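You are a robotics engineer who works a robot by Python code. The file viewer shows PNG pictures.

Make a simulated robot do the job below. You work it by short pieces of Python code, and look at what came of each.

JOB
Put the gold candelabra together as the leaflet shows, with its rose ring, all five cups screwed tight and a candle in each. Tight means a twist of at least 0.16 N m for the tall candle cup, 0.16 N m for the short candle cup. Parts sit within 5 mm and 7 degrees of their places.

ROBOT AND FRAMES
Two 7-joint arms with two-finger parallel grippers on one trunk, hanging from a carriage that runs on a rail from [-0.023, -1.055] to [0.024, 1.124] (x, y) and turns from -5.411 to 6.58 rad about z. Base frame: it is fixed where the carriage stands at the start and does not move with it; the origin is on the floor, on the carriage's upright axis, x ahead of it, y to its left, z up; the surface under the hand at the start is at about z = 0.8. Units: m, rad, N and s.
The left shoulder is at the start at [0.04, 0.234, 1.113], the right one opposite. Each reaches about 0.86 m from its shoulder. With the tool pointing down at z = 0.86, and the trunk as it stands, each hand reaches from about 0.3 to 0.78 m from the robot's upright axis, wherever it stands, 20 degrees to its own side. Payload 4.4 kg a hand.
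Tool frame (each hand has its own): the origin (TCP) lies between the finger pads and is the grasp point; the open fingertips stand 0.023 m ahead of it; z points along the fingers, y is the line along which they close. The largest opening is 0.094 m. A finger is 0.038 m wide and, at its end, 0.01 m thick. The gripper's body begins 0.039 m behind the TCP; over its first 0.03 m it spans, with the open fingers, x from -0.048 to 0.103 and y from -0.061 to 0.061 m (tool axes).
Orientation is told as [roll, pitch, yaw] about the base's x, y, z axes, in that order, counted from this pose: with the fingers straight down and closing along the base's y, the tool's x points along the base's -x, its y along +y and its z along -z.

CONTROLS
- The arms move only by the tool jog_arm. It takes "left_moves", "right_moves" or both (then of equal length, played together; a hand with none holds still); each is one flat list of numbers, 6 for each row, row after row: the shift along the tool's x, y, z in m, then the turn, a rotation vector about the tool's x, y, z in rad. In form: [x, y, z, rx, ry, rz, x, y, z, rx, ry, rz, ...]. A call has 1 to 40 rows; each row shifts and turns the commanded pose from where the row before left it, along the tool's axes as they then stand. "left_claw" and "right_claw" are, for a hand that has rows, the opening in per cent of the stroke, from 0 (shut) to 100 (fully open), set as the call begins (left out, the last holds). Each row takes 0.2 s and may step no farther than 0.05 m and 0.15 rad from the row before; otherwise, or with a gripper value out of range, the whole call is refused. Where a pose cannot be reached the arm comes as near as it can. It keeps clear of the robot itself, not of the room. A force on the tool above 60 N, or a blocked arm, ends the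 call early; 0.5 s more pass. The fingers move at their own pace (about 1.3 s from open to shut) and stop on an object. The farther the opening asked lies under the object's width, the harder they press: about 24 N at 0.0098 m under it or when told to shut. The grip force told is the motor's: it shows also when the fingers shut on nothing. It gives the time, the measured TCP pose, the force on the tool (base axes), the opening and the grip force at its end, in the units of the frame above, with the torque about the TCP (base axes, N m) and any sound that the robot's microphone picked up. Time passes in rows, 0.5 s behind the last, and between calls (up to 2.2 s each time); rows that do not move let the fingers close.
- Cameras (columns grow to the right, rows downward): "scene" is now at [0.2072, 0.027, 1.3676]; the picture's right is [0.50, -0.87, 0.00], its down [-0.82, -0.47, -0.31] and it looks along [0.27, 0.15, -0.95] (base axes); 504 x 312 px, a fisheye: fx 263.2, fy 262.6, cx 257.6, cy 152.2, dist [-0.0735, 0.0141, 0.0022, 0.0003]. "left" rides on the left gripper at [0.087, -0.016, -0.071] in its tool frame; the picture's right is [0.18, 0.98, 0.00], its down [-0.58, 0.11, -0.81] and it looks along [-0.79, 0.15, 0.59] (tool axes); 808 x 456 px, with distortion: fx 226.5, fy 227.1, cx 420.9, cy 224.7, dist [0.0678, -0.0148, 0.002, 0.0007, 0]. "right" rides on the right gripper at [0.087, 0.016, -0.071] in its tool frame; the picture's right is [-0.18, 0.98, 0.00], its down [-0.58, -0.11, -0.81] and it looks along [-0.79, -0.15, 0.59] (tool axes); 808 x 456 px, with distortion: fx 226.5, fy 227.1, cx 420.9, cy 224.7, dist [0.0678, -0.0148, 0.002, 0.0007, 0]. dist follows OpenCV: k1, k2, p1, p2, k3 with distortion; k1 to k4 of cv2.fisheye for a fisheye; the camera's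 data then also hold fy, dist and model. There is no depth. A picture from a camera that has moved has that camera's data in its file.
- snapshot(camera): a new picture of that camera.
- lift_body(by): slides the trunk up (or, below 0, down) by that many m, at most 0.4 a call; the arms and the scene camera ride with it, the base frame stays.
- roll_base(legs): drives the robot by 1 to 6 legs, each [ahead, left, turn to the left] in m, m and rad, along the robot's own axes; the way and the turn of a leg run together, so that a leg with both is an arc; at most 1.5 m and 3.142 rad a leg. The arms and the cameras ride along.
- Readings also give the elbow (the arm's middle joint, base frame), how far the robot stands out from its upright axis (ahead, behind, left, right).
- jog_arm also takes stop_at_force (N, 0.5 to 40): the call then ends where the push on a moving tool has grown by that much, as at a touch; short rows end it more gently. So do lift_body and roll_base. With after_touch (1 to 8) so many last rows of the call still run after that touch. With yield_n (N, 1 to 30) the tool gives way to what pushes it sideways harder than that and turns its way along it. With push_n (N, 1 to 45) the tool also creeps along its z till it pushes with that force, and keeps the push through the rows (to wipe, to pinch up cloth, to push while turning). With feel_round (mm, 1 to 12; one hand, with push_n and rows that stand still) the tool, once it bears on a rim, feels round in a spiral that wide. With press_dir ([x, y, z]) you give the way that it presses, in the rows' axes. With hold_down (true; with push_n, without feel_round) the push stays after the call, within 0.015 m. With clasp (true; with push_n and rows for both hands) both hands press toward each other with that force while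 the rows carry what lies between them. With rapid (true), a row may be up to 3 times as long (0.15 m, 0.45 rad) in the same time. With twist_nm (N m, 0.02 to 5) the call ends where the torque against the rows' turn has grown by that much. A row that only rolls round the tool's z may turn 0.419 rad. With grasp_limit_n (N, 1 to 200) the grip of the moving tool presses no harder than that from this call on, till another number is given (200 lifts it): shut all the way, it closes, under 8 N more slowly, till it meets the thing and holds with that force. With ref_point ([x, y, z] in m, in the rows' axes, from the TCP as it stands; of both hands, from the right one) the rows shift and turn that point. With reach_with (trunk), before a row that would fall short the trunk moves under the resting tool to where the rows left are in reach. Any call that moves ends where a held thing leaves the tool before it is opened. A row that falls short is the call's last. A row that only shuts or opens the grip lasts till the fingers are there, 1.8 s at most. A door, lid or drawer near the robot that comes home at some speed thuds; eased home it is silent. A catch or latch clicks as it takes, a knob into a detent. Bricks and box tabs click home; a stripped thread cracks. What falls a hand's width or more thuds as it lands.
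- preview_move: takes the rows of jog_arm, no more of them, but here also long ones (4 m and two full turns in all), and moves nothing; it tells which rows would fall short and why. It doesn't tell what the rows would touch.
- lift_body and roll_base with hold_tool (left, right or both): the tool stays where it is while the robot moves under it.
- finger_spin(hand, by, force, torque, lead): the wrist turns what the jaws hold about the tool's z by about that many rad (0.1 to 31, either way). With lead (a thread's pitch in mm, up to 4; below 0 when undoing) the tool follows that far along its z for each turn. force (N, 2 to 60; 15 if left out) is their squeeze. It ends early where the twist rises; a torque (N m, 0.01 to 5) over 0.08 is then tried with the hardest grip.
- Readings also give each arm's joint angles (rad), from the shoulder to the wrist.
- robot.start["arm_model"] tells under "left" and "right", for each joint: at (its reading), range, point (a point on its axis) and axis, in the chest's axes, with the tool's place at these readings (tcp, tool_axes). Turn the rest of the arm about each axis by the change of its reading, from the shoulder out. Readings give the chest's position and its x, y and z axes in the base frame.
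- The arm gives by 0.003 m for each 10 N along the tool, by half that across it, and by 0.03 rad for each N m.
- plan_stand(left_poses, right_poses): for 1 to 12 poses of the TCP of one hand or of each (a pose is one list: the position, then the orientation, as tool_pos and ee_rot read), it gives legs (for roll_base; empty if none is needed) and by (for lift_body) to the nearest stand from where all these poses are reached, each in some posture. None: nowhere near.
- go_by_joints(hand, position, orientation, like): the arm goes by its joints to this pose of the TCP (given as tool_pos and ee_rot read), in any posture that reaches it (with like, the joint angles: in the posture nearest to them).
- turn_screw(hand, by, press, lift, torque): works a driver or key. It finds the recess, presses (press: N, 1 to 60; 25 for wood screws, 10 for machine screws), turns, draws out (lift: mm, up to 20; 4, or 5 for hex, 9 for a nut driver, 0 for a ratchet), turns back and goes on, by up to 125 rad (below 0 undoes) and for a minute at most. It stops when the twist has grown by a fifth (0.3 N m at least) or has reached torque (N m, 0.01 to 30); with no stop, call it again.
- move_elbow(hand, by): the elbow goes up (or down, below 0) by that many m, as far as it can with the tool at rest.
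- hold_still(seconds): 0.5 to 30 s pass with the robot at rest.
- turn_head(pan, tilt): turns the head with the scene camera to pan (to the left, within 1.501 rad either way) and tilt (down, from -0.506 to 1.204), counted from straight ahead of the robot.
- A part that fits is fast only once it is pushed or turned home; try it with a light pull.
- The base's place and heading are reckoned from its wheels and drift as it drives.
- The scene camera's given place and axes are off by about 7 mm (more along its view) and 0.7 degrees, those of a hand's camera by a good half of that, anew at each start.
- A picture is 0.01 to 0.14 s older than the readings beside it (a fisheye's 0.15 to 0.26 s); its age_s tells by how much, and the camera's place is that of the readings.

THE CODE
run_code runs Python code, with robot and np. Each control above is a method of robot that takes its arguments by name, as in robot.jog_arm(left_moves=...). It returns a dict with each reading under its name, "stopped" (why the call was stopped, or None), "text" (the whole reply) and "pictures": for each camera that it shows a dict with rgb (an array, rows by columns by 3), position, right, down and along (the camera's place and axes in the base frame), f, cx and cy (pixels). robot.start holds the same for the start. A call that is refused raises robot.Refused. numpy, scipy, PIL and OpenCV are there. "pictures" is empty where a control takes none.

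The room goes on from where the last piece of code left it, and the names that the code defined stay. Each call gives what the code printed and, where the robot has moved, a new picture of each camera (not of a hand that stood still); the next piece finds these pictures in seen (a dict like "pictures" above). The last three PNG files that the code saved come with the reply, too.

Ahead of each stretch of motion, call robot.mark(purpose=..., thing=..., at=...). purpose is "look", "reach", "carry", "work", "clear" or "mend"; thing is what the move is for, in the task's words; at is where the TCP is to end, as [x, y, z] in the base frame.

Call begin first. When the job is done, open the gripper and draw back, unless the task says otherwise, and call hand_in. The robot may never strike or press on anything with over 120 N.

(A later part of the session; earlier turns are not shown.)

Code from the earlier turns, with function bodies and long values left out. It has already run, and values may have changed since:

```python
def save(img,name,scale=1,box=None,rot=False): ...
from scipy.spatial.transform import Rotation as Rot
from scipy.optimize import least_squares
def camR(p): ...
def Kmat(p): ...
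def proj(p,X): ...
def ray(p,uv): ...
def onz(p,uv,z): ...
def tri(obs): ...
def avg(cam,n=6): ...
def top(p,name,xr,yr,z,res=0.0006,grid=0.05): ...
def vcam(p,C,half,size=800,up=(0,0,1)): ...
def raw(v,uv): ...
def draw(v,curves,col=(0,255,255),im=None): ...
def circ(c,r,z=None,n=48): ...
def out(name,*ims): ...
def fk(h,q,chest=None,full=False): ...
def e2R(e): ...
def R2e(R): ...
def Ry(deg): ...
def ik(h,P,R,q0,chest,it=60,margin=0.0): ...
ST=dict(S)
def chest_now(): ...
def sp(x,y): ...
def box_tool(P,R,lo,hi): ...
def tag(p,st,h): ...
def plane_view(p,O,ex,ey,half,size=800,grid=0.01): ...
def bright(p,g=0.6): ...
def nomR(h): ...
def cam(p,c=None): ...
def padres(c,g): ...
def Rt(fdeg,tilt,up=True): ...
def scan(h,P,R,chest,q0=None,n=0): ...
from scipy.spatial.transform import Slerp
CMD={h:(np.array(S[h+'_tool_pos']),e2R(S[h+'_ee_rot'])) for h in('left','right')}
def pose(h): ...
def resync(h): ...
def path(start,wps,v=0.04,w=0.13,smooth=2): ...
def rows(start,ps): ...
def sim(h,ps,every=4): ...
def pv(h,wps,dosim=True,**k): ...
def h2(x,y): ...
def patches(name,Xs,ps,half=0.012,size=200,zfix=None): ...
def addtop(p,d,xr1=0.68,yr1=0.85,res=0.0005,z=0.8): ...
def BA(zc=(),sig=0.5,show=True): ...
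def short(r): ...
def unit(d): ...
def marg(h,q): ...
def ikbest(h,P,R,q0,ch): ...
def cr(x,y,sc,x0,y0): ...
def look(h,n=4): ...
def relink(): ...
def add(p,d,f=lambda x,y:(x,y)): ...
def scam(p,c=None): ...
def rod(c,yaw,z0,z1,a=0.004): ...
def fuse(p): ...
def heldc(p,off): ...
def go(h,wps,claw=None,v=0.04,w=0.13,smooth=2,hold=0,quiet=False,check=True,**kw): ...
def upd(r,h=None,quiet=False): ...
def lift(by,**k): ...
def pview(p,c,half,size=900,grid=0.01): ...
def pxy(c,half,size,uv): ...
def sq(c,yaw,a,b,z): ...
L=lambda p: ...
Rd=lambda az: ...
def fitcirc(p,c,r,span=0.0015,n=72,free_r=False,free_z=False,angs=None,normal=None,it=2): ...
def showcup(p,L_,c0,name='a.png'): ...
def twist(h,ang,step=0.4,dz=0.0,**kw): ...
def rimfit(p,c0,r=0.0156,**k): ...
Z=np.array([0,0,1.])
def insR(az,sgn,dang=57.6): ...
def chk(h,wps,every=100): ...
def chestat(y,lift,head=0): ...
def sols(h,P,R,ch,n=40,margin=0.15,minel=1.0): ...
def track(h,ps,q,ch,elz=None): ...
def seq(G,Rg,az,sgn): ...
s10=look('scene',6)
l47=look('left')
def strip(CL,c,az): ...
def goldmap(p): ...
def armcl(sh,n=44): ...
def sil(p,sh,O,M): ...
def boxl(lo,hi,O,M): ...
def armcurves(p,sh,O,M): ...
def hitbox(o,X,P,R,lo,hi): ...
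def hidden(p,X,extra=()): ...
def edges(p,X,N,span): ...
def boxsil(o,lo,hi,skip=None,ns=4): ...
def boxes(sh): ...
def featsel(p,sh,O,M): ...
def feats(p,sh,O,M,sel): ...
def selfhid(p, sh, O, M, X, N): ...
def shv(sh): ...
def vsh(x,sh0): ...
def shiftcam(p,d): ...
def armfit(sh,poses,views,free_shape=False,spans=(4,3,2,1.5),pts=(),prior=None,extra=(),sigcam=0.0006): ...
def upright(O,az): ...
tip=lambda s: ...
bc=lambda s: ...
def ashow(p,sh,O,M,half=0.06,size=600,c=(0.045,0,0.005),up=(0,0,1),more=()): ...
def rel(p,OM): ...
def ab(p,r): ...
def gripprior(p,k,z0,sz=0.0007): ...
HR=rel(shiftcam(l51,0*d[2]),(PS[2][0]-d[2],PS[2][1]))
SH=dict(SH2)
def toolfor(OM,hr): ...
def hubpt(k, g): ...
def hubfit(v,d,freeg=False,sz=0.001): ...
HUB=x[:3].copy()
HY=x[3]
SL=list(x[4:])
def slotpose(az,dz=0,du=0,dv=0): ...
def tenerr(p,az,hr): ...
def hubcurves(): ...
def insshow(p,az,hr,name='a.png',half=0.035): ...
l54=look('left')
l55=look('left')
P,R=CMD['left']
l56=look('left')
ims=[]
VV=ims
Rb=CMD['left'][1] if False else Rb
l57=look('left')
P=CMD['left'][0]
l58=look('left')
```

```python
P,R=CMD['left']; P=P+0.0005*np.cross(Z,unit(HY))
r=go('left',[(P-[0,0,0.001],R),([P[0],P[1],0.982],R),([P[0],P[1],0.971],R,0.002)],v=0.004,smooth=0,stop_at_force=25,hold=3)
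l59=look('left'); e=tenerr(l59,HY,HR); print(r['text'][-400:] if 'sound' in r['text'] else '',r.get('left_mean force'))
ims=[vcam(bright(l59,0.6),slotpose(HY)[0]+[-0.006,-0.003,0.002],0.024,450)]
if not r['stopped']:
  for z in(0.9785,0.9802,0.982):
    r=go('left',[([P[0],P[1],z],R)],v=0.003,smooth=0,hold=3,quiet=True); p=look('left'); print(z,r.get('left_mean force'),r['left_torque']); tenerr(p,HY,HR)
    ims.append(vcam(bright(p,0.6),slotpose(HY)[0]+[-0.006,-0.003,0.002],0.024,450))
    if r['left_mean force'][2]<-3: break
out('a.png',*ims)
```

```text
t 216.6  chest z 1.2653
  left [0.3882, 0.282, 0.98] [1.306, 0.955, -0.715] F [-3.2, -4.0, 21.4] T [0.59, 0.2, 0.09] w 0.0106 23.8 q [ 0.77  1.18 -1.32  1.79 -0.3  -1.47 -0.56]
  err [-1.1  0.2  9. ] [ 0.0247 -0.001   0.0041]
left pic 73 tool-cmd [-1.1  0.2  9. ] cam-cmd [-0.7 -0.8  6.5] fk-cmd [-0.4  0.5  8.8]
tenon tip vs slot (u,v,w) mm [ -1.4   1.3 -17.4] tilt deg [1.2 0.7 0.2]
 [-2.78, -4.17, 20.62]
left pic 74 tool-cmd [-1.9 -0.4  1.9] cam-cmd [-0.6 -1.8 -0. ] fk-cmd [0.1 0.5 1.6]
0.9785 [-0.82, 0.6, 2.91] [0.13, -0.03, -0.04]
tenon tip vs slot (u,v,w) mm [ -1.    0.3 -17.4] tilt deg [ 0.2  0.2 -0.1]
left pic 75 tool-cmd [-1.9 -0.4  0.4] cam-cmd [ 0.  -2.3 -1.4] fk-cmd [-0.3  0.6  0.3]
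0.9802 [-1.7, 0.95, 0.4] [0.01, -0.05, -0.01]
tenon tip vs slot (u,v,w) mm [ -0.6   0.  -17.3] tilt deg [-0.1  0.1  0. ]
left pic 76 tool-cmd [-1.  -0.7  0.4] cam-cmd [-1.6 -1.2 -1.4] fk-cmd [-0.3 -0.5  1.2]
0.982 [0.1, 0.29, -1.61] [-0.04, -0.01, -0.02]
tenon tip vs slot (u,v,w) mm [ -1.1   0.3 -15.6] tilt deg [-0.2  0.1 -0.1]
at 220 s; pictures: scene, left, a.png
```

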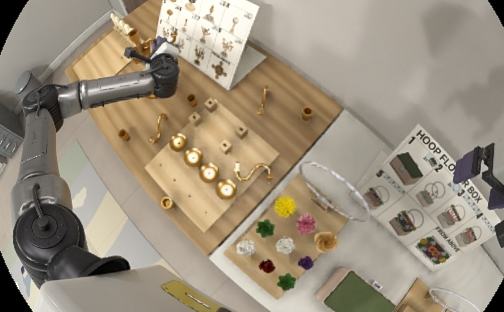

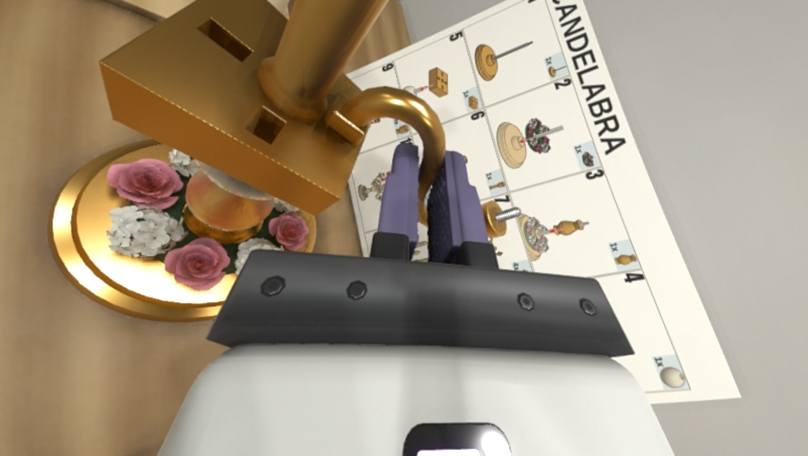

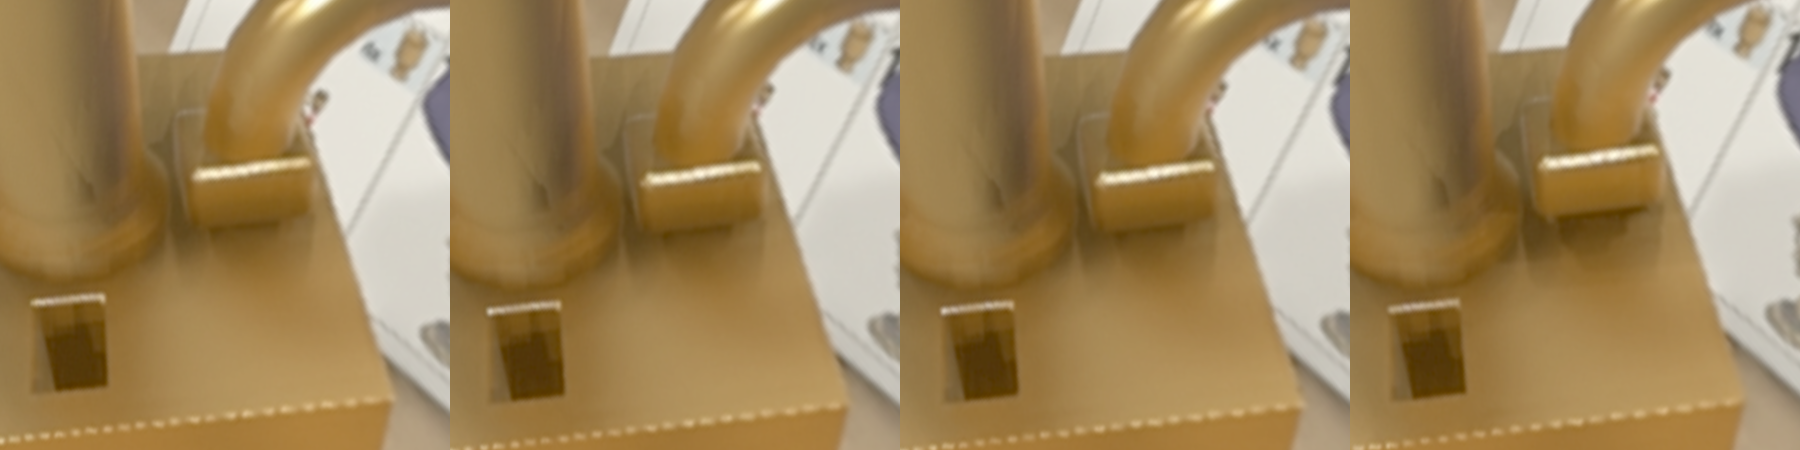

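```python
r=go('left',[([P[0],P[1],0.977],R)],v=0.003,smooth=0,hold=2); print(r.get('left_mean force'))
robot.mark(purpose='clear',thing='candelabra arm 1',at=[0.36,0.23,0.99])
go('left',[([P[0],P[1],0.9795],R)],claw=24,smooth=0,hold=2,quiet=True)
P,R=CMD['left']
go('left',[(P-0.05*R[:,2],R)],v=0.02,quiet=True)
l60=look('left')
o=slotpose(HY,0.001)
_,ps,d=armfit(SH,[o],[(0,l60)],sigcam=1e-5,prior=lambda s,ps:np.r_[(ps[0][0]-o[0])/0.001],spans=(5,4,3,2)); 
print(np.round(1000*o[1].T@(ps[0][0]-o[0]),1),np.degrees(Rot.from_matrix(o[1].T@ps[0][1]).as_rotvec()))
out('a.png',ashow(l60,SH,*o,size=900,half=0.065,more=hubcurves()),ashow(l60,SH,*ps[0],size=900,half=0.065))
```

```text
t 220.6  chest z 1.2647
  left [0.3874, 0.2812, 0.9788] [1.277, 0.948, -0.737] F [-4.5, -1.6, 5.6] T [0.17, 0.1, 0.13] w 0.0104 24.2 q [ 0.77  1.18 -1.32  1.79 -0.28 -1.46 -0.57]
  err [-1.9 -0.6  1.8] [0.0074 0.0049 0.0057]
[-4.08, -1.29, 5.52]
left pic 77 tool-cmd [-1.  -0.5  1.4] cam-cmd [-0.6 -2.  -0.6] fk-cmd [-0.8 -0.9  0.3]
edges [94] rms 1.0 sd mm [[0.26, 0.28, 0.2]] deg [[0.35, 0.26, 0.26]]
[ 0.  -2.6  1.1] [-3.3062 -0.7298  1.669 ]
at 223 s; pictures: scene, left, a.png
```

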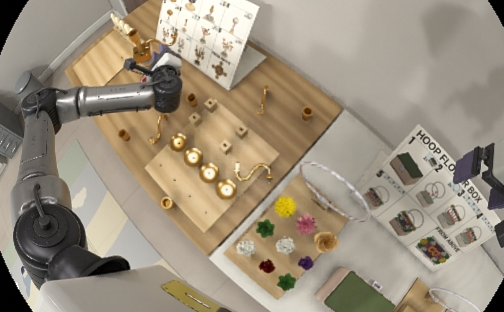

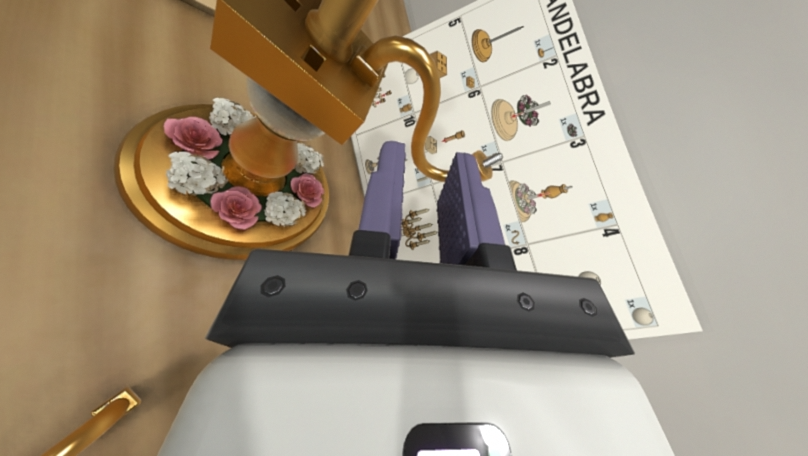

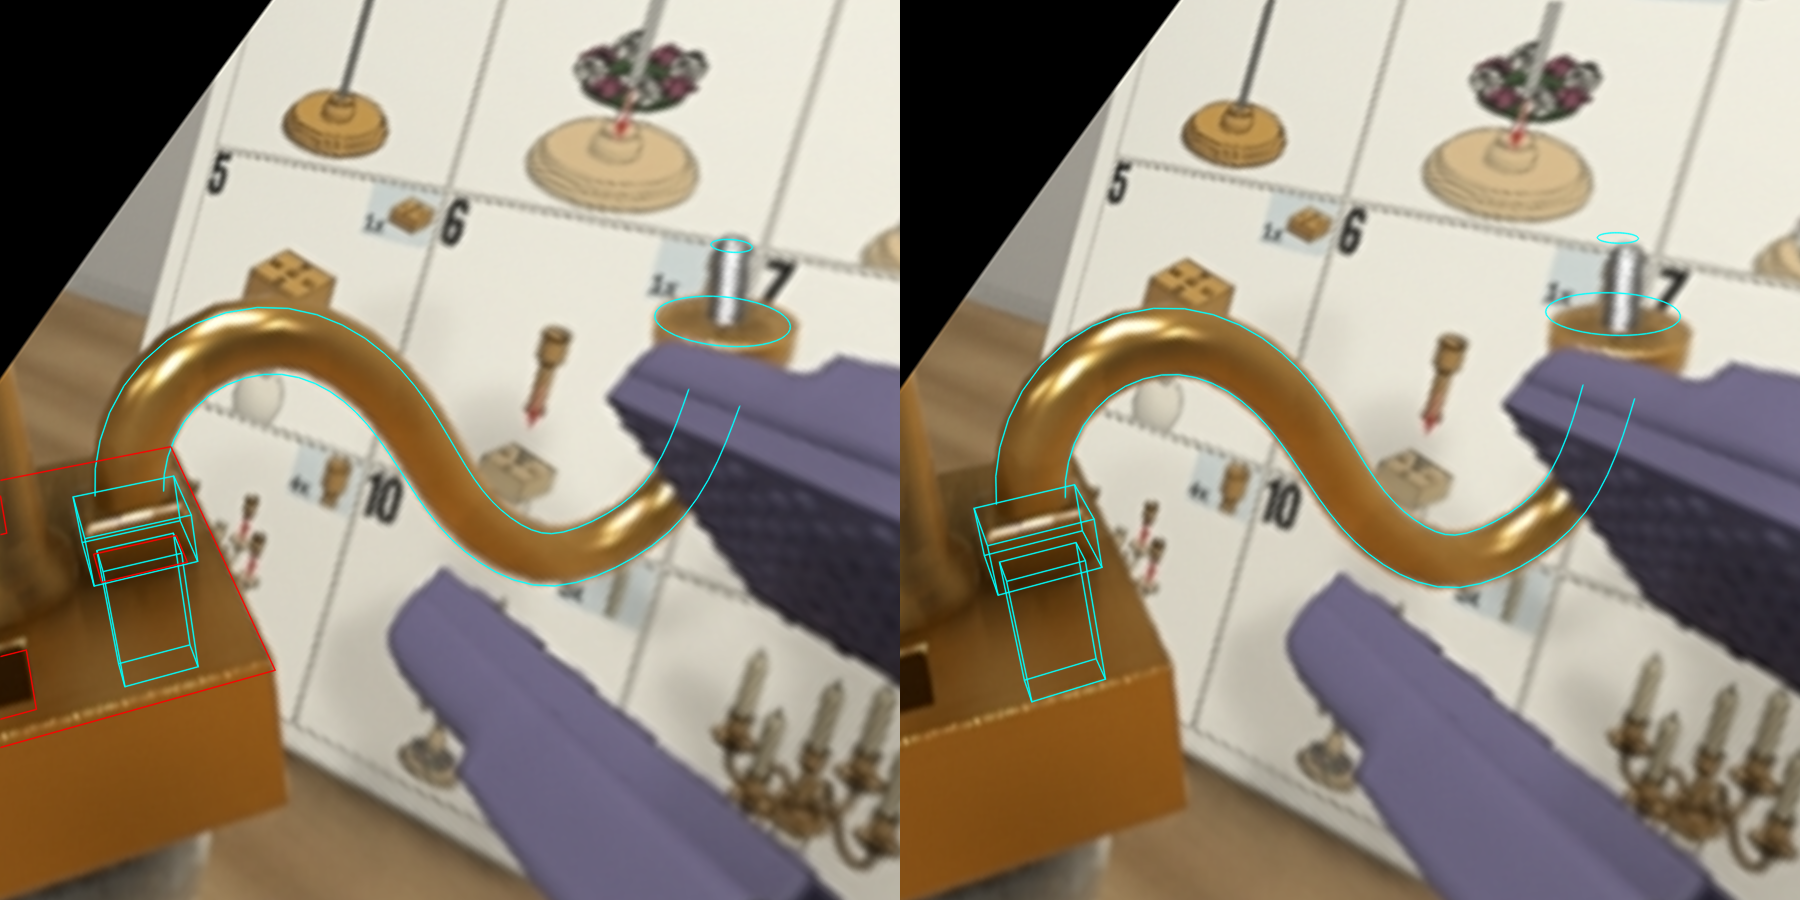

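```python
sc10=scam(s10); l47c=L(l47)
hp_s=[(301,168),(306,163),(320,165),(340,178),(360,198),(368,213),(360,219),(335,208),(312,190)]
hp_l=[(180,275),(183,250),(205,218),(240,190),(272,181),(289,192),(285,212),(255,250),(210,276)]
def hoop(x,n=200):
    t=np.linspace(0,2*np.pi,n); return x[:3]+x[3]*(np.cos(t)[:,None]*unit(x[4])+np.sin(t)[:,None]*Z)
def f(x):
    o=[]
    for p,pts in((sc10,hp_s),(l47c,hp_l)):
        q=proj(p,hoop(x,600)); o+=[np.linalg.norm(q-np.array(a),axis=1).min() for a in pts]
    return o
s=least_squares(f,[0.39,-0.33,0.93,0.1,90],x_scale=[.01]*4+[5]); HP=s.x; print(HP,np.round(s.fun,1))
A4=np.array([0.319,-0.145,0]); R4=Rd(180)
P,R=CMD['left']
wp=[(P-0.05*R[:,2]+[0,0,0.01],R),([0.33,0.02,1.0],Rd(150)),(A4+[0,0,0.96],R4),(A4+[0,0,0.885],R4,0.02)]
ps=path(CMD['left'],wp); sim('left',ps,5); print(robot.preview_move(left_moves=rows(CMD['left'],ps))['text'])
```

```text
[ 0.3801 -0.3441  0.941   0.1018 88.1695] [0.3 0.4 1.6 0.9 0.4 0.1 3.3 2.1 0.2 0.7 0.2 1.1 2.1 0.4 0.2 0.4 0.2 1.6]
0 [0.3609 0.2301 0.9918] [ 0.73  1.21 -1.32  1.99 -0.29 -1.63 -0.58] 0.0001 elbow [0.03 0.25 1.15]
5 [0.3384 0.1445 1.0048] [ 0.73  1.11 -1.14  2.2   0.16 -1.94 -0.45] 0.0 elbow [0.05 0.23 1.13]
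10 [0.3337 0.0751 1.0021] [ 0.79  1.04 -1.01  2.2   0.82 -1.94 -0.03] 0.0 elbow [0.08 0.23 1.13]
15 [ 0.3273 -0.0199  0.9903] [ 0.68  0.91 -0.85  2.21  1.13 -1.82  0.45] 0.0 elbow [0.1  0.2  1.08]
20 [ 0.319  -0.145   0.9249] [ 0.58  0.59 -1.    2.18  0.85 -1.9   1.03] 0.0 elbow [0.14 0.11 1.  ]
23 [ 0.319 -0.145  0.885] [ 0.54  0.6  -1.04  2.12  0.78 -1.8   0.98] 0.0001 elbow [0.12 0.11 0.99]
every row is in reach
at 223 s; pictures: scene
```

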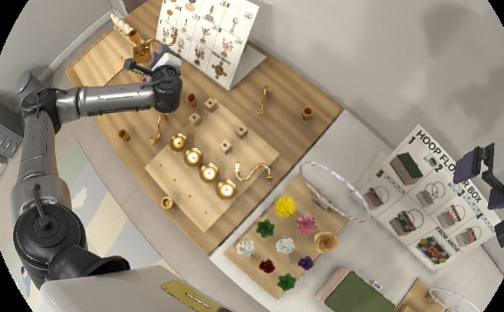

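```python
robot.mark(purpose='reach',thing='candelabra arm 2',at=[0.319,-0.145,0.834])
go('left',wp[:2]+[(A4+[0,0.02,0.94],R4)],claw=34)
l61=look('left')
go('left',[(A4+[0,0,0.88],R4)],v=0.02); print(ST['left_elbow'])
l62=look('left')
out('a.png',pview(l61,A4+[0,0,0.815],0.07,900,0.01),pview(l62,A4+[0,0,0.815],0.07,900,0.01))
```

```text
t 227.8  chest z 1.2651
  left [0.32, -0.1259, 0.9381] [0.0, 0.002, 0.006] F [-0.8, -0.1, 0.0] T [0.02, -0.02, 0.01] w 0.0325 0.1 q [ 0.73  0.7  -1.13  2.21  0.97 -1.8   1.09]
  err [ 1.  -0.9 -1.9] [-0.     0.002  0.006]
left pic 78 tool-cmd [ 1.  -0.9 -1.9] cam-cmd [ 0.9 -2.3 -1.1] fk-cmd [ 0.8 -1.2 -1.2]
t 229.4  chest z 1.2651
  left [0.3173, -0.1453, 0.8821] [0.0, 0.004, 0.004] F [0.6, -0.2, -0.3] T [-0.01, 0.03, -0.02] w 0.0325 0.0 q [ 0.65  0.64 -1.2   2.11  0.84 -1.71  1.07]
  err [-1.7 -0.3  2.1] [-0.     0.004  0.004]
[0.141, 0.1267, 1.0185]
left pic 79 tool-cmd [-1.7 -0.3  2.1] cam-cmd [-1.8 -1.9 -0.7] fk-cmd [-0.7 -0.8  0.9]
at 229 s; pictures: scene, left, a.png
```

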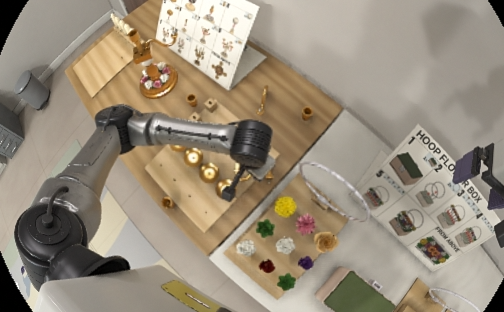

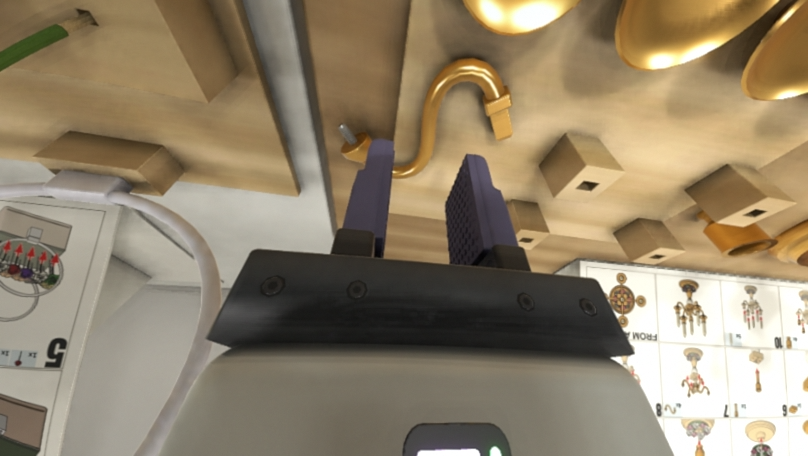

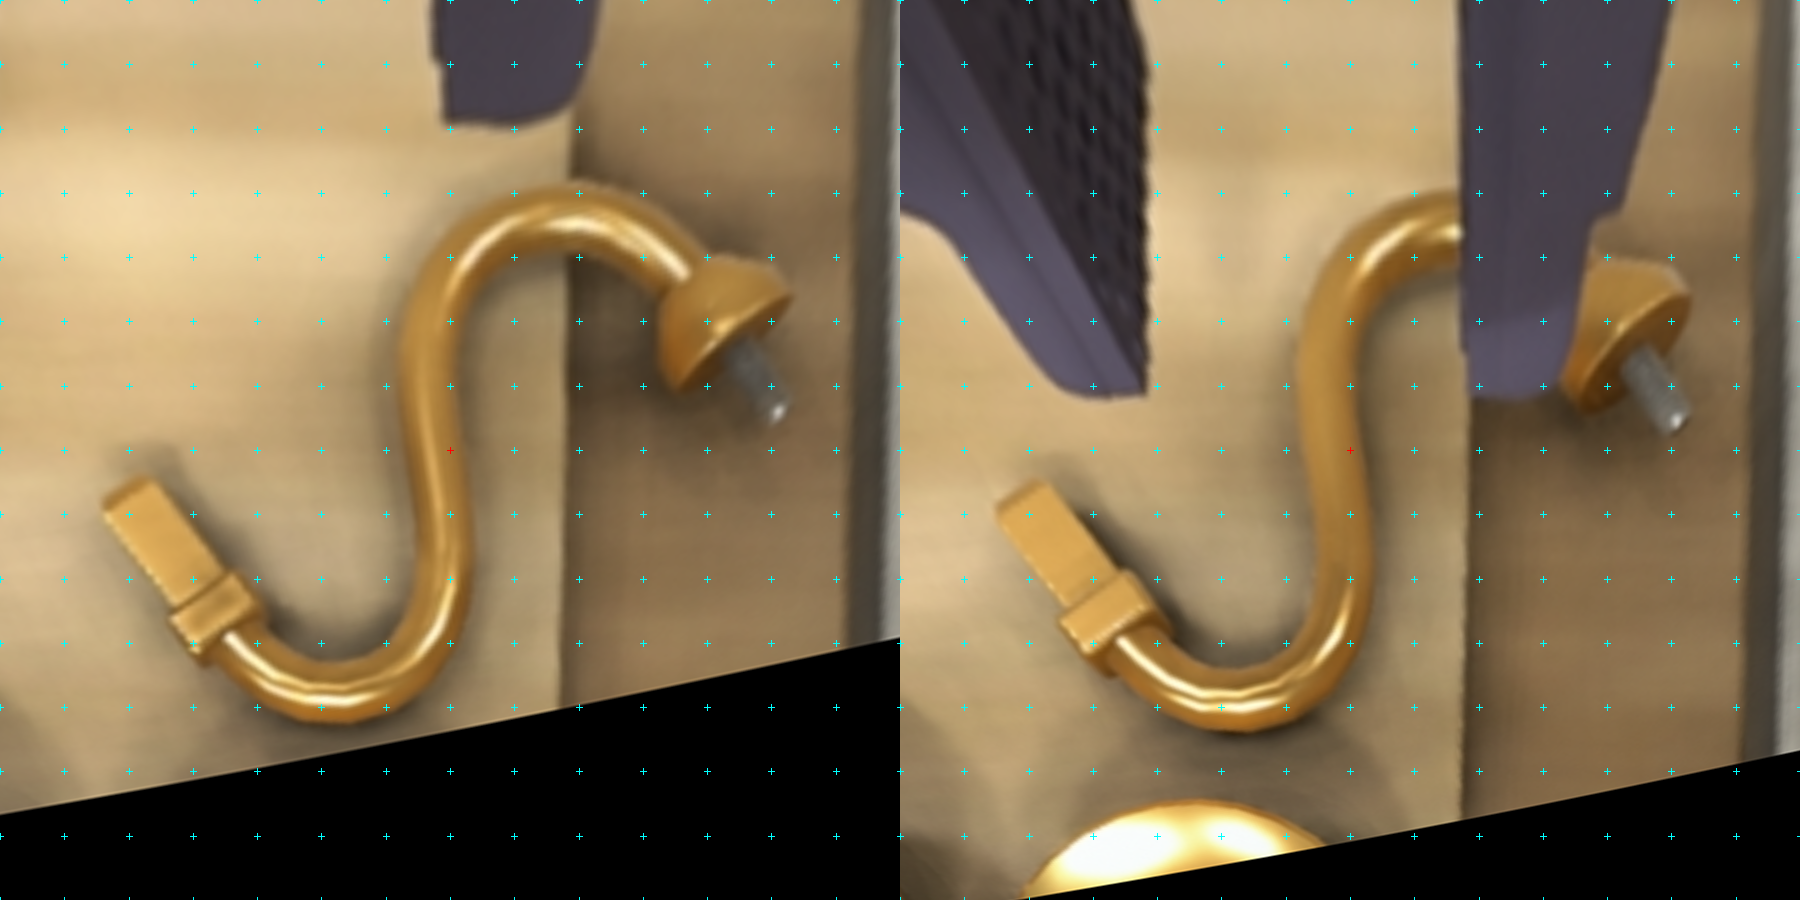

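```python
O=pxy(A4+[0,0,0.8145],0.07,900,(205,600))[0]; w_=unit(np.degrees(np.arctan2(-(205-128),-(600-492)))); u_=np.cross(Z,w_)
if u_[1]>0: u_=-u_
M=np.stack([u_,np.cross(w_,u_),w_],1); print(O,M)
c4=A4+[0,0,0.815]
rp=lambda p,uv: proj(p,pxy(c4,0.07,900,uv))[0]
pts=[(0,tip,rp(l61,(778,418))),(1,tip,rp(l62,(777,427))),(0,bc,rp(l61,(738,343))),(1,bc,rp(l62,(734,352)))]
_,ps,d=armfit(SH,[(O,M)],[(0,l61),(0,l62)],pts=pts,spans=(5,4,3,2,1.5)); pA4=ps[0]; print(pA4,d)
out('a.png',*[ashow(shiftcam(p,d[k]),SH,*pA4,size=700,up=(1,0,0)) for k,p in enumerate((l61,l62))])
G=pA4[0]+pA4[1]@[0.0435,0,0.001]; xd=pA4[1]@[-np.cos(np.radians(55)),0,np.sin(np.radians(55))]; print(G,np.degrees(np.arctan2(xd[1],xd[0])))
```

```text
[ 0.2957 -0.1069  0.8145] [[ 0.5805  0.     -0.8142]
 [-0.8142  0.     -0.5805]
 [ 0.      1.      0.    ]]
edges [124, 104] rms 1.46 sd mm [[0.71, 0.23, 0.4]] deg [[0.24, 0.27, 0.11]]
(array([ 0.295 , -0.1068,  0.8167]), array([[ 0.5907, -0.0022, -0.8069],
       [-0.8056, -0.0588, -0.5896],
       [-0.0461,  0.9983, -0.0365]])) [[-0.0006  0.0001 -0.0001]
 [ 0.0006 -0.0001  0.0001]]
[ 0.3198 -0.1424  0.8147] -178.8040212615568
at 229 s; pictures: a.png
```

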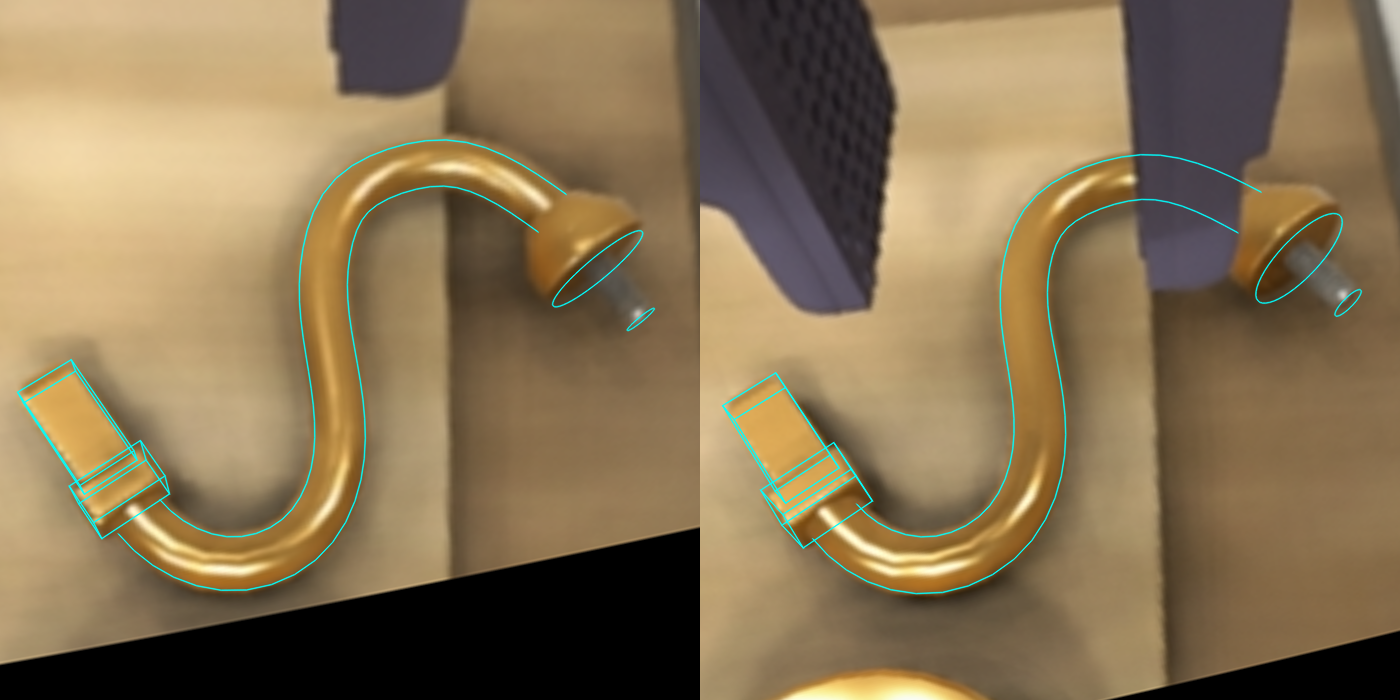

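```python
R4=Rd(181.2); T=np.array([G[0]+0.0012,G[1]+0.0009,0])
r=go('left',[(T+[0,0,0.865],R4),(T+[0,0,0.8305],R4)],claw=26,v=0.005,smooth=0,stop_at_force=4)
l63=look('left'); rr=rel(l63,pA4); print('grip mid in tool',rr[0]+rr[1]@[0.0435,0,0.001])
go('left',[],claw=0,hold=1)
robot.mark(purpose='carry',thing='candelabra arm 2',at=[0.28,0.345,0.98])
P,R=CMD['left']
go('left',[(P+[0,0,0.012],R,0.008),(P+[0,0.004,0.06],R)],v=0.02)
l64=look('left'); pg=ab(l64,rr)
v64=vcam(l64,pg[0]+pg[1]@[0.045,0,0.005],0.065,1000,up=-l64['R'][:,2])
out('a.png',draw(v64,armcurves(v64,SH,*pg)))
```

```text
t 232.0  chest z 1.2652
  left [0.3217, -0.1437, 0.8329] [-0.001, 0.004, 0.019] F [-0.3, 0.2, 1.8] T [0.0, -0.02, -0.01] w 0.0243 0.1 q [ 0.6   0.63 -1.23  1.99  0.77 -1.6   1.02]
  err [ 0.7 -2.2  2.4] [-0.0011  0.004  -0.0019]
left pic 80 tool-cmd [ 0.7 -2.2  2.4] cam-cmd [-0.  -1.9  1.1] fk-cmd [ 1.8 -2.3  1.5]
grip mid in tool [0.0014 0.0011 0.0176]
t 233.0  chest z 1.2651
  left [0.3218, -0.1434, 0.8329] [-0.001, 0.003, 0.021] F [-0.4, 0.0, 3.9] T [0.01, 0.01, 0.1] w 0.0106 24.0 q [ 0.6   0.63 -1.23  2.    0.77 -1.6   1.03]
  err [ 0.8 -1.9  2.4] [-0.0011  0.003   0.0001]
t 235.2  chest z 1.264
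  left [0.3192, -0.1395, 0.8914] [-0.001, 0.004, 0.019] F [0.8, 0.3, -1.5] T [0.0, 0.0, -0.01] w 0.0106 24.3 q [ 0.67  0.66 -1.18  2.12  0.87 -1.72  1.08]
  err [-1.8 -2.   0.9] [-0.0011  0.004  -0.0019]
left pic 81 tool-cmd [-1.8 -2.   0.9] cam-cmd [-1.3 -2.8  0. ] fk-cmd [-1.6 -1.   0.3]
at 235 s; pictures: scene, left, a.png
```

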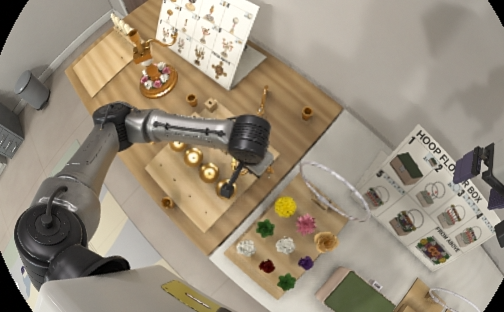

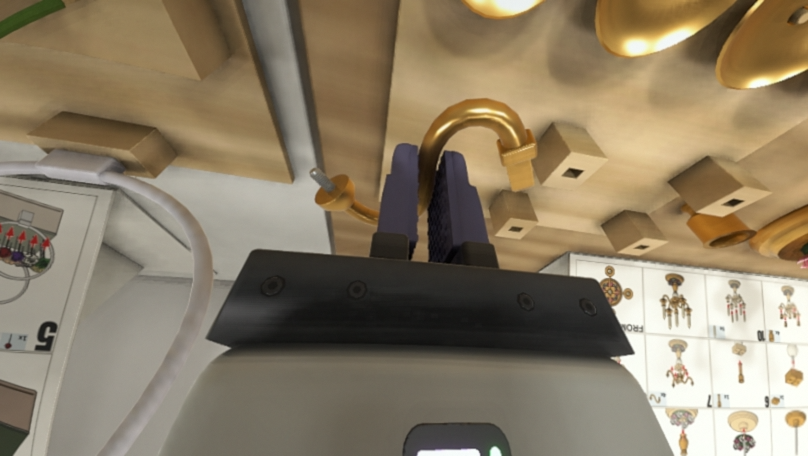

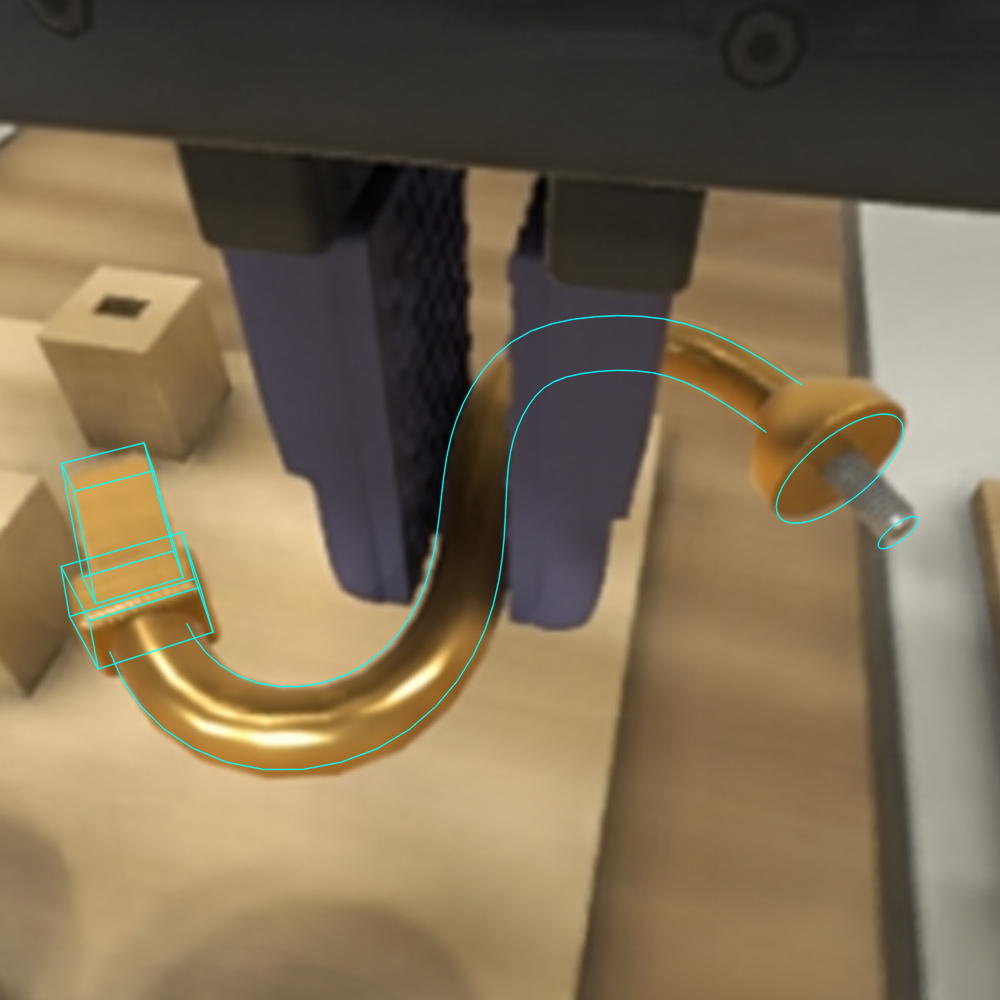

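```python
_,ps,d=armfit(SH,[pg],[(0,l64)],pts=[(0,tip,raw(v64,(899,530))[0]),(0,bc,raw(v64,(838,467))[0])],prior=gripprior(l64,0,0.0182),sigcam=1e-5,spans=(3,2,1.5,1.5))
HR=rel(l64,ps[0]); print(HR)
AZ=HY+180
Pa,Ra=toolfor(slotpose(AZ,0.05,0.015,0.04),HR); Pb,Rb=toolfor(slotpose(AZ,0.036,0.002,0.001),HR); print(Pa,Pb,Rb)
P,R=CMD['left']; sl=Slerp([0,1],Rot.from_matrix([R,Rb]))
wp=[([0.31,-0.06,0.94],sl(0.08).as_matrix()),([0.28,0.17,1.0],sl(0.5).as_matrix()),(Pa,Ra),(Pb,Rb,0.02)]
ps_=path(CMD['left'],wp); sim('left',ps_,5); print(robot.preview_move(left_moves=rows(CMD['left'],ps_))['text'])
out('a.png',ashow(l64,SH,*ps[0],size=800,up=-l64['R'][:,2]))
```

```text
edges [79] rms 0.9 sd mm [[0.12, 0.11, 0.21]] deg [[0.16, 0.26, 0.16]]
(array([0.0261, 0.0365, 0.0169]), array([[-0.5894,  0.0032,  0.8078],
       [-0.8072, -0.0418, -0.5888],
       [ 0.0319, -0.9991,  0.0272]]))
[0.2455 0.3181 1.0238] [0.2767 0.3449 1.0098] [[ 0.5044  0.7144  0.485 ]
 [-0.305  -0.3781  0.8741]
 [ 0.8078 -0.5888  0.0272]]
0 [ 0.3198 -0.1289  0.896 ] [ 0.68  0.68 -1.18  2.13  0.9  -1.73  1.06] 0.0002 elbow [0.14 0.14 1.03]
5 [0.3015 0.0054 0.9571] [ 0.97  0.92 -1.33  2.13  1.16 -1.96  0.6 ] 0.0 elbow [0.13 0.21 1.13]
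10 [0.2854 0.1285 0.9892] [ 1.56  1.01 -2.09  2.09  1.11 -1.95  0.07] 0.0 elbow [0.14 0.23 1.25]
15 [0.2697 0.2142 1.0071] [ 1.79  1.03 -2.54  2.1   0.69 -1.98 -0.42] 0.0 elbow [0.13 0.24 1.28]
16 [0.2666 0.2275 1.0092] [ 1.77  1.07 -2.55  2.1   0.55 -2.   -0.56] 0.0022 elbow [0.11 0.24 1.28]
17 [0.2635 0.2408 1.0114] [ 1.75  1.12 -2.55  2.11  0.39 -2.01 -0.71] 0.0015 elbow [0.09 0.25 1.27]
20 [0.2542 0.2808 1.0178] [ 1.71  1.32 -2.55  2.1  -0.1  -1.89 -1.15] 0.0 elbow [0.02 0.26 1.25]
25 [0.273  0.3417 1.0115] [ 1.69  1.42 -2.54  1.92 -0.42 -1.54 -1.4 ] 0.0 elbow [-0.02  0.27  1.25]
26 [0.2767 0.3449 1.0098] [ 1.69  1.41 -2.54  1.9  -0.42 -1.53 -1.39] 0.0001 elbow [-0.01  0.27  1.25]
every row is in reach
at 235 s; pictures: scene, a.png
```

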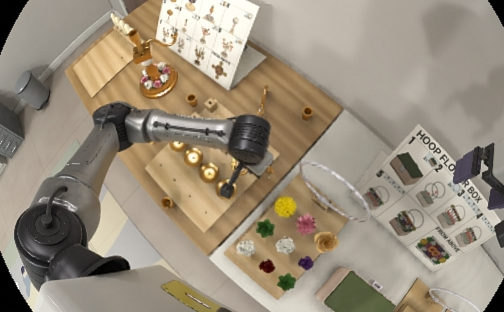

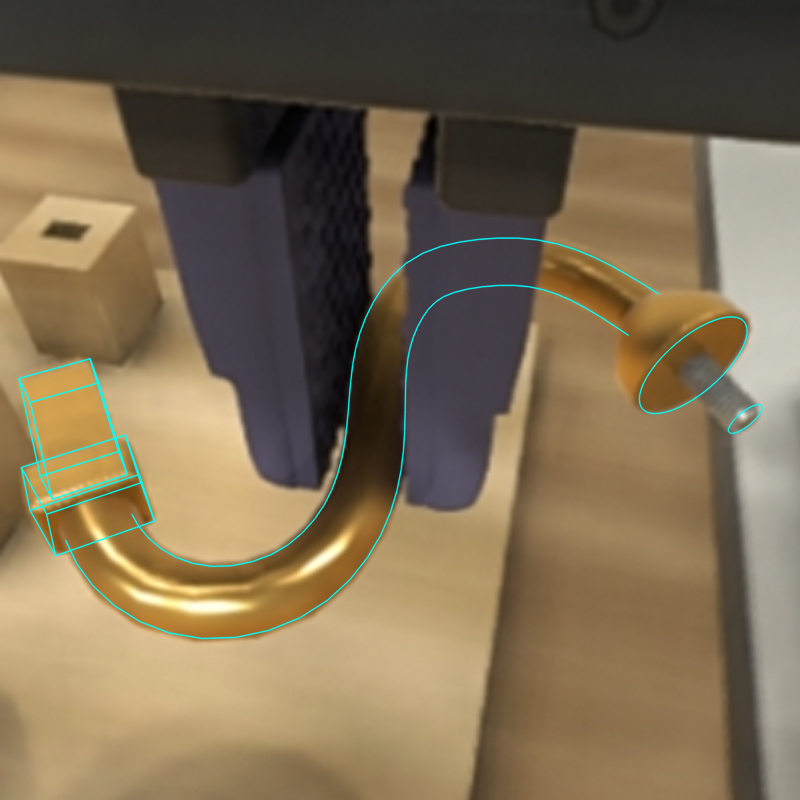

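```python
wp=[([0.31,-0.04,0.935],sl(0.06).as_matrix()),([0.275,0.205,0.985],sl(0.5).as_matrix()),(Pa,Ra),(Pb,Rb,0.02)]
go('left',wp,v=0.035)
l65=look('left'); e=tenerr(l65,AZ,HR)
v65=vcam(l65,HUB+0.01*unit(AZ)+[0,0,0.01],0.05,1000)
out('a.png',draw(v65,hubcurves(),(255,0,0),draw(v65,armcurves(v65,SH,*ab(l65,HR)))))
```

```text
t 241.1  chest z 1.2613
  left [0.276, 0.3441, 1.0104] [-1.617, 0.94, 2.603] F [0.8, -0.2, -0.8] T [0.02, -0.01, 0.02] w 0.0107 24.6 q [ 1.39  1.46 -2.19  1.91 -0.45 -1.51 -1.46]
  err [-0.7 -0.8  0.6] [0.0002 0.0004 0.0053]
left pic 82 tool-cmd [-0.7 -0.8  0.6] cam-cmd [-0.8 -1.4 -0.2] fk-cmd [ 0.  -0.9 -0.2]
tenon tip vs slot (u,v,w) mm [ 2.2  2.1 16.9] tilt deg [ 0.  -0.1  0.3]
at 241 s; pictures: scene, left, a.png
```

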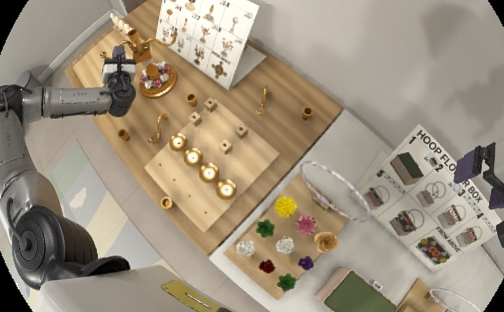

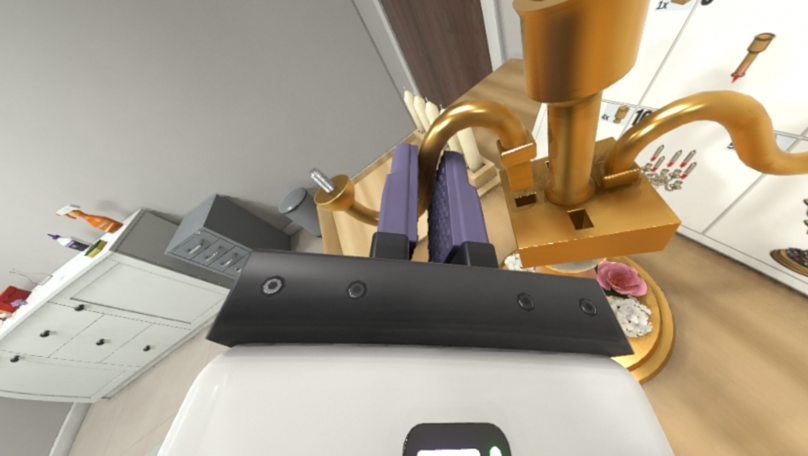

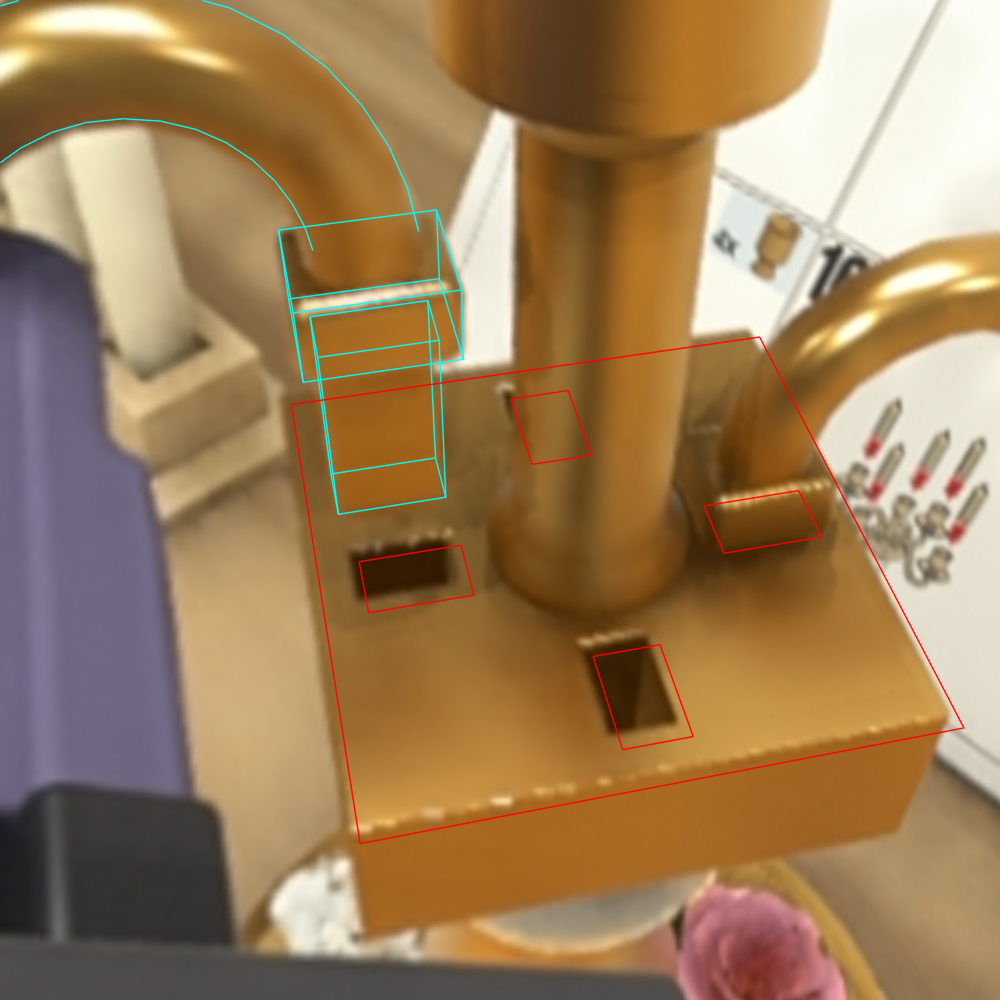

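```python
import inspect
d={('c',-1,1):(280,392),('c',-1,-1):(349,832),('c',1,-1):(948,717),('c',1,1):(748,330)}
print([hubpt(k,SL) for k in d])
try:
    print(hubpt((2,1,-1),SL))
except Exception as e: print(e)
import dis
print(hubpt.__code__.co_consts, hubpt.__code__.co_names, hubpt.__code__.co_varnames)
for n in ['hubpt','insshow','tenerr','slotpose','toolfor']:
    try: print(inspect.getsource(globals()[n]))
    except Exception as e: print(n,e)
out('a.png',draw(v65,hubcurves()))
```

```text
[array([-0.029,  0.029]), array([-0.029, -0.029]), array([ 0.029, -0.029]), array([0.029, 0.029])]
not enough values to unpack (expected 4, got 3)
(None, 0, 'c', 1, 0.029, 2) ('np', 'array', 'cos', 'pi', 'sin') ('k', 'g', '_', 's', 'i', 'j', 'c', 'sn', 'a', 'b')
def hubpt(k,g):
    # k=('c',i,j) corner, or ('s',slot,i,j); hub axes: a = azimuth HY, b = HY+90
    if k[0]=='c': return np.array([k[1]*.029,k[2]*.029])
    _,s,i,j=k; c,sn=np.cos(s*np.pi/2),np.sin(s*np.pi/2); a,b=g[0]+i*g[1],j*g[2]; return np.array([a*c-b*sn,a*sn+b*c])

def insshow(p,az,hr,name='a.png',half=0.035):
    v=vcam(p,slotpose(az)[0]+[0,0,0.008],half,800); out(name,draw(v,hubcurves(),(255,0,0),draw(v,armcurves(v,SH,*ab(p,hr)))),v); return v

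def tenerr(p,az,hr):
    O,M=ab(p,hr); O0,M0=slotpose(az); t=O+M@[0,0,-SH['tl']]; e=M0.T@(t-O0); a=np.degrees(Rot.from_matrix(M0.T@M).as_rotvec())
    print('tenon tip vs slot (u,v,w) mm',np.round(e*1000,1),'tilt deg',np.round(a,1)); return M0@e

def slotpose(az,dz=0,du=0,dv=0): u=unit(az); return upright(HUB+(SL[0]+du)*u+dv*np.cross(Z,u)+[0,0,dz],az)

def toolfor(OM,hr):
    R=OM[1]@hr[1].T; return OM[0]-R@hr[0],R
at 241 s; pictures: a.png
```

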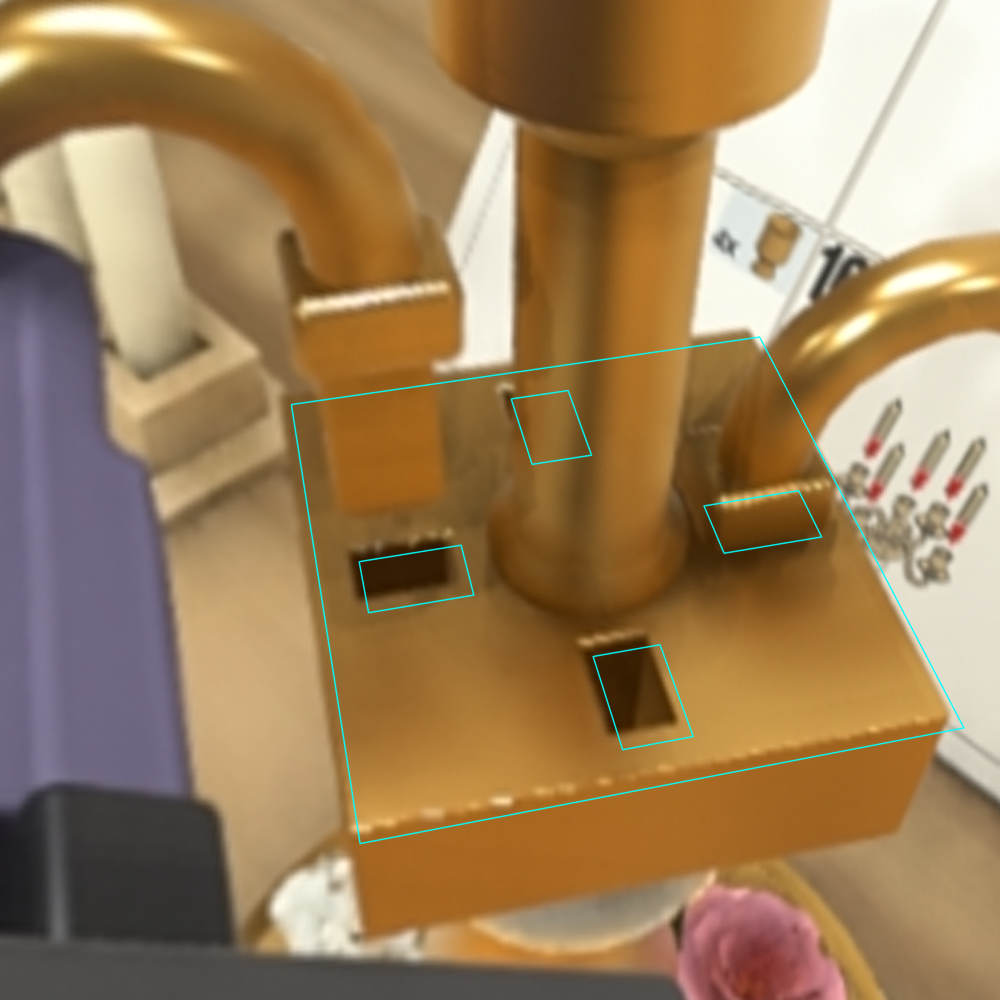

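```python
d={('c',-1,1):(280,392),('c',-1,-1):(349,832),('c',1,-1):(948,717),('c',1,1):(748,330),
('s',2,1,-1):(347,550),('s',2,-1,-1):(451,535),('s',2,-1,1):(462,585),('s',2,1,1):(357,601),
('s',3,-1,-1):(580,643),('s',3,-1,1):(647,632),('s',3,1,1):(679,723),('s',3,1,-1):(608,736)}
x=hubfit(v65,d)
HUB=x[:3];HY=x[3];AZ=HY+180
tenerr(l65,AZ,HR); v=insshow(l65,AZ,HR)
```

```text
hub [  0.3426   0.3297   0.9741 -30.8427   0.019    0.0055   0.0035] rms px 1.3
tenon tip vs slot (u,v,w) mm [ 1.3  3.5 16.6] tilt deg [ 0.  -0.1  0.3]
at 241 s; pictures: a.png
```

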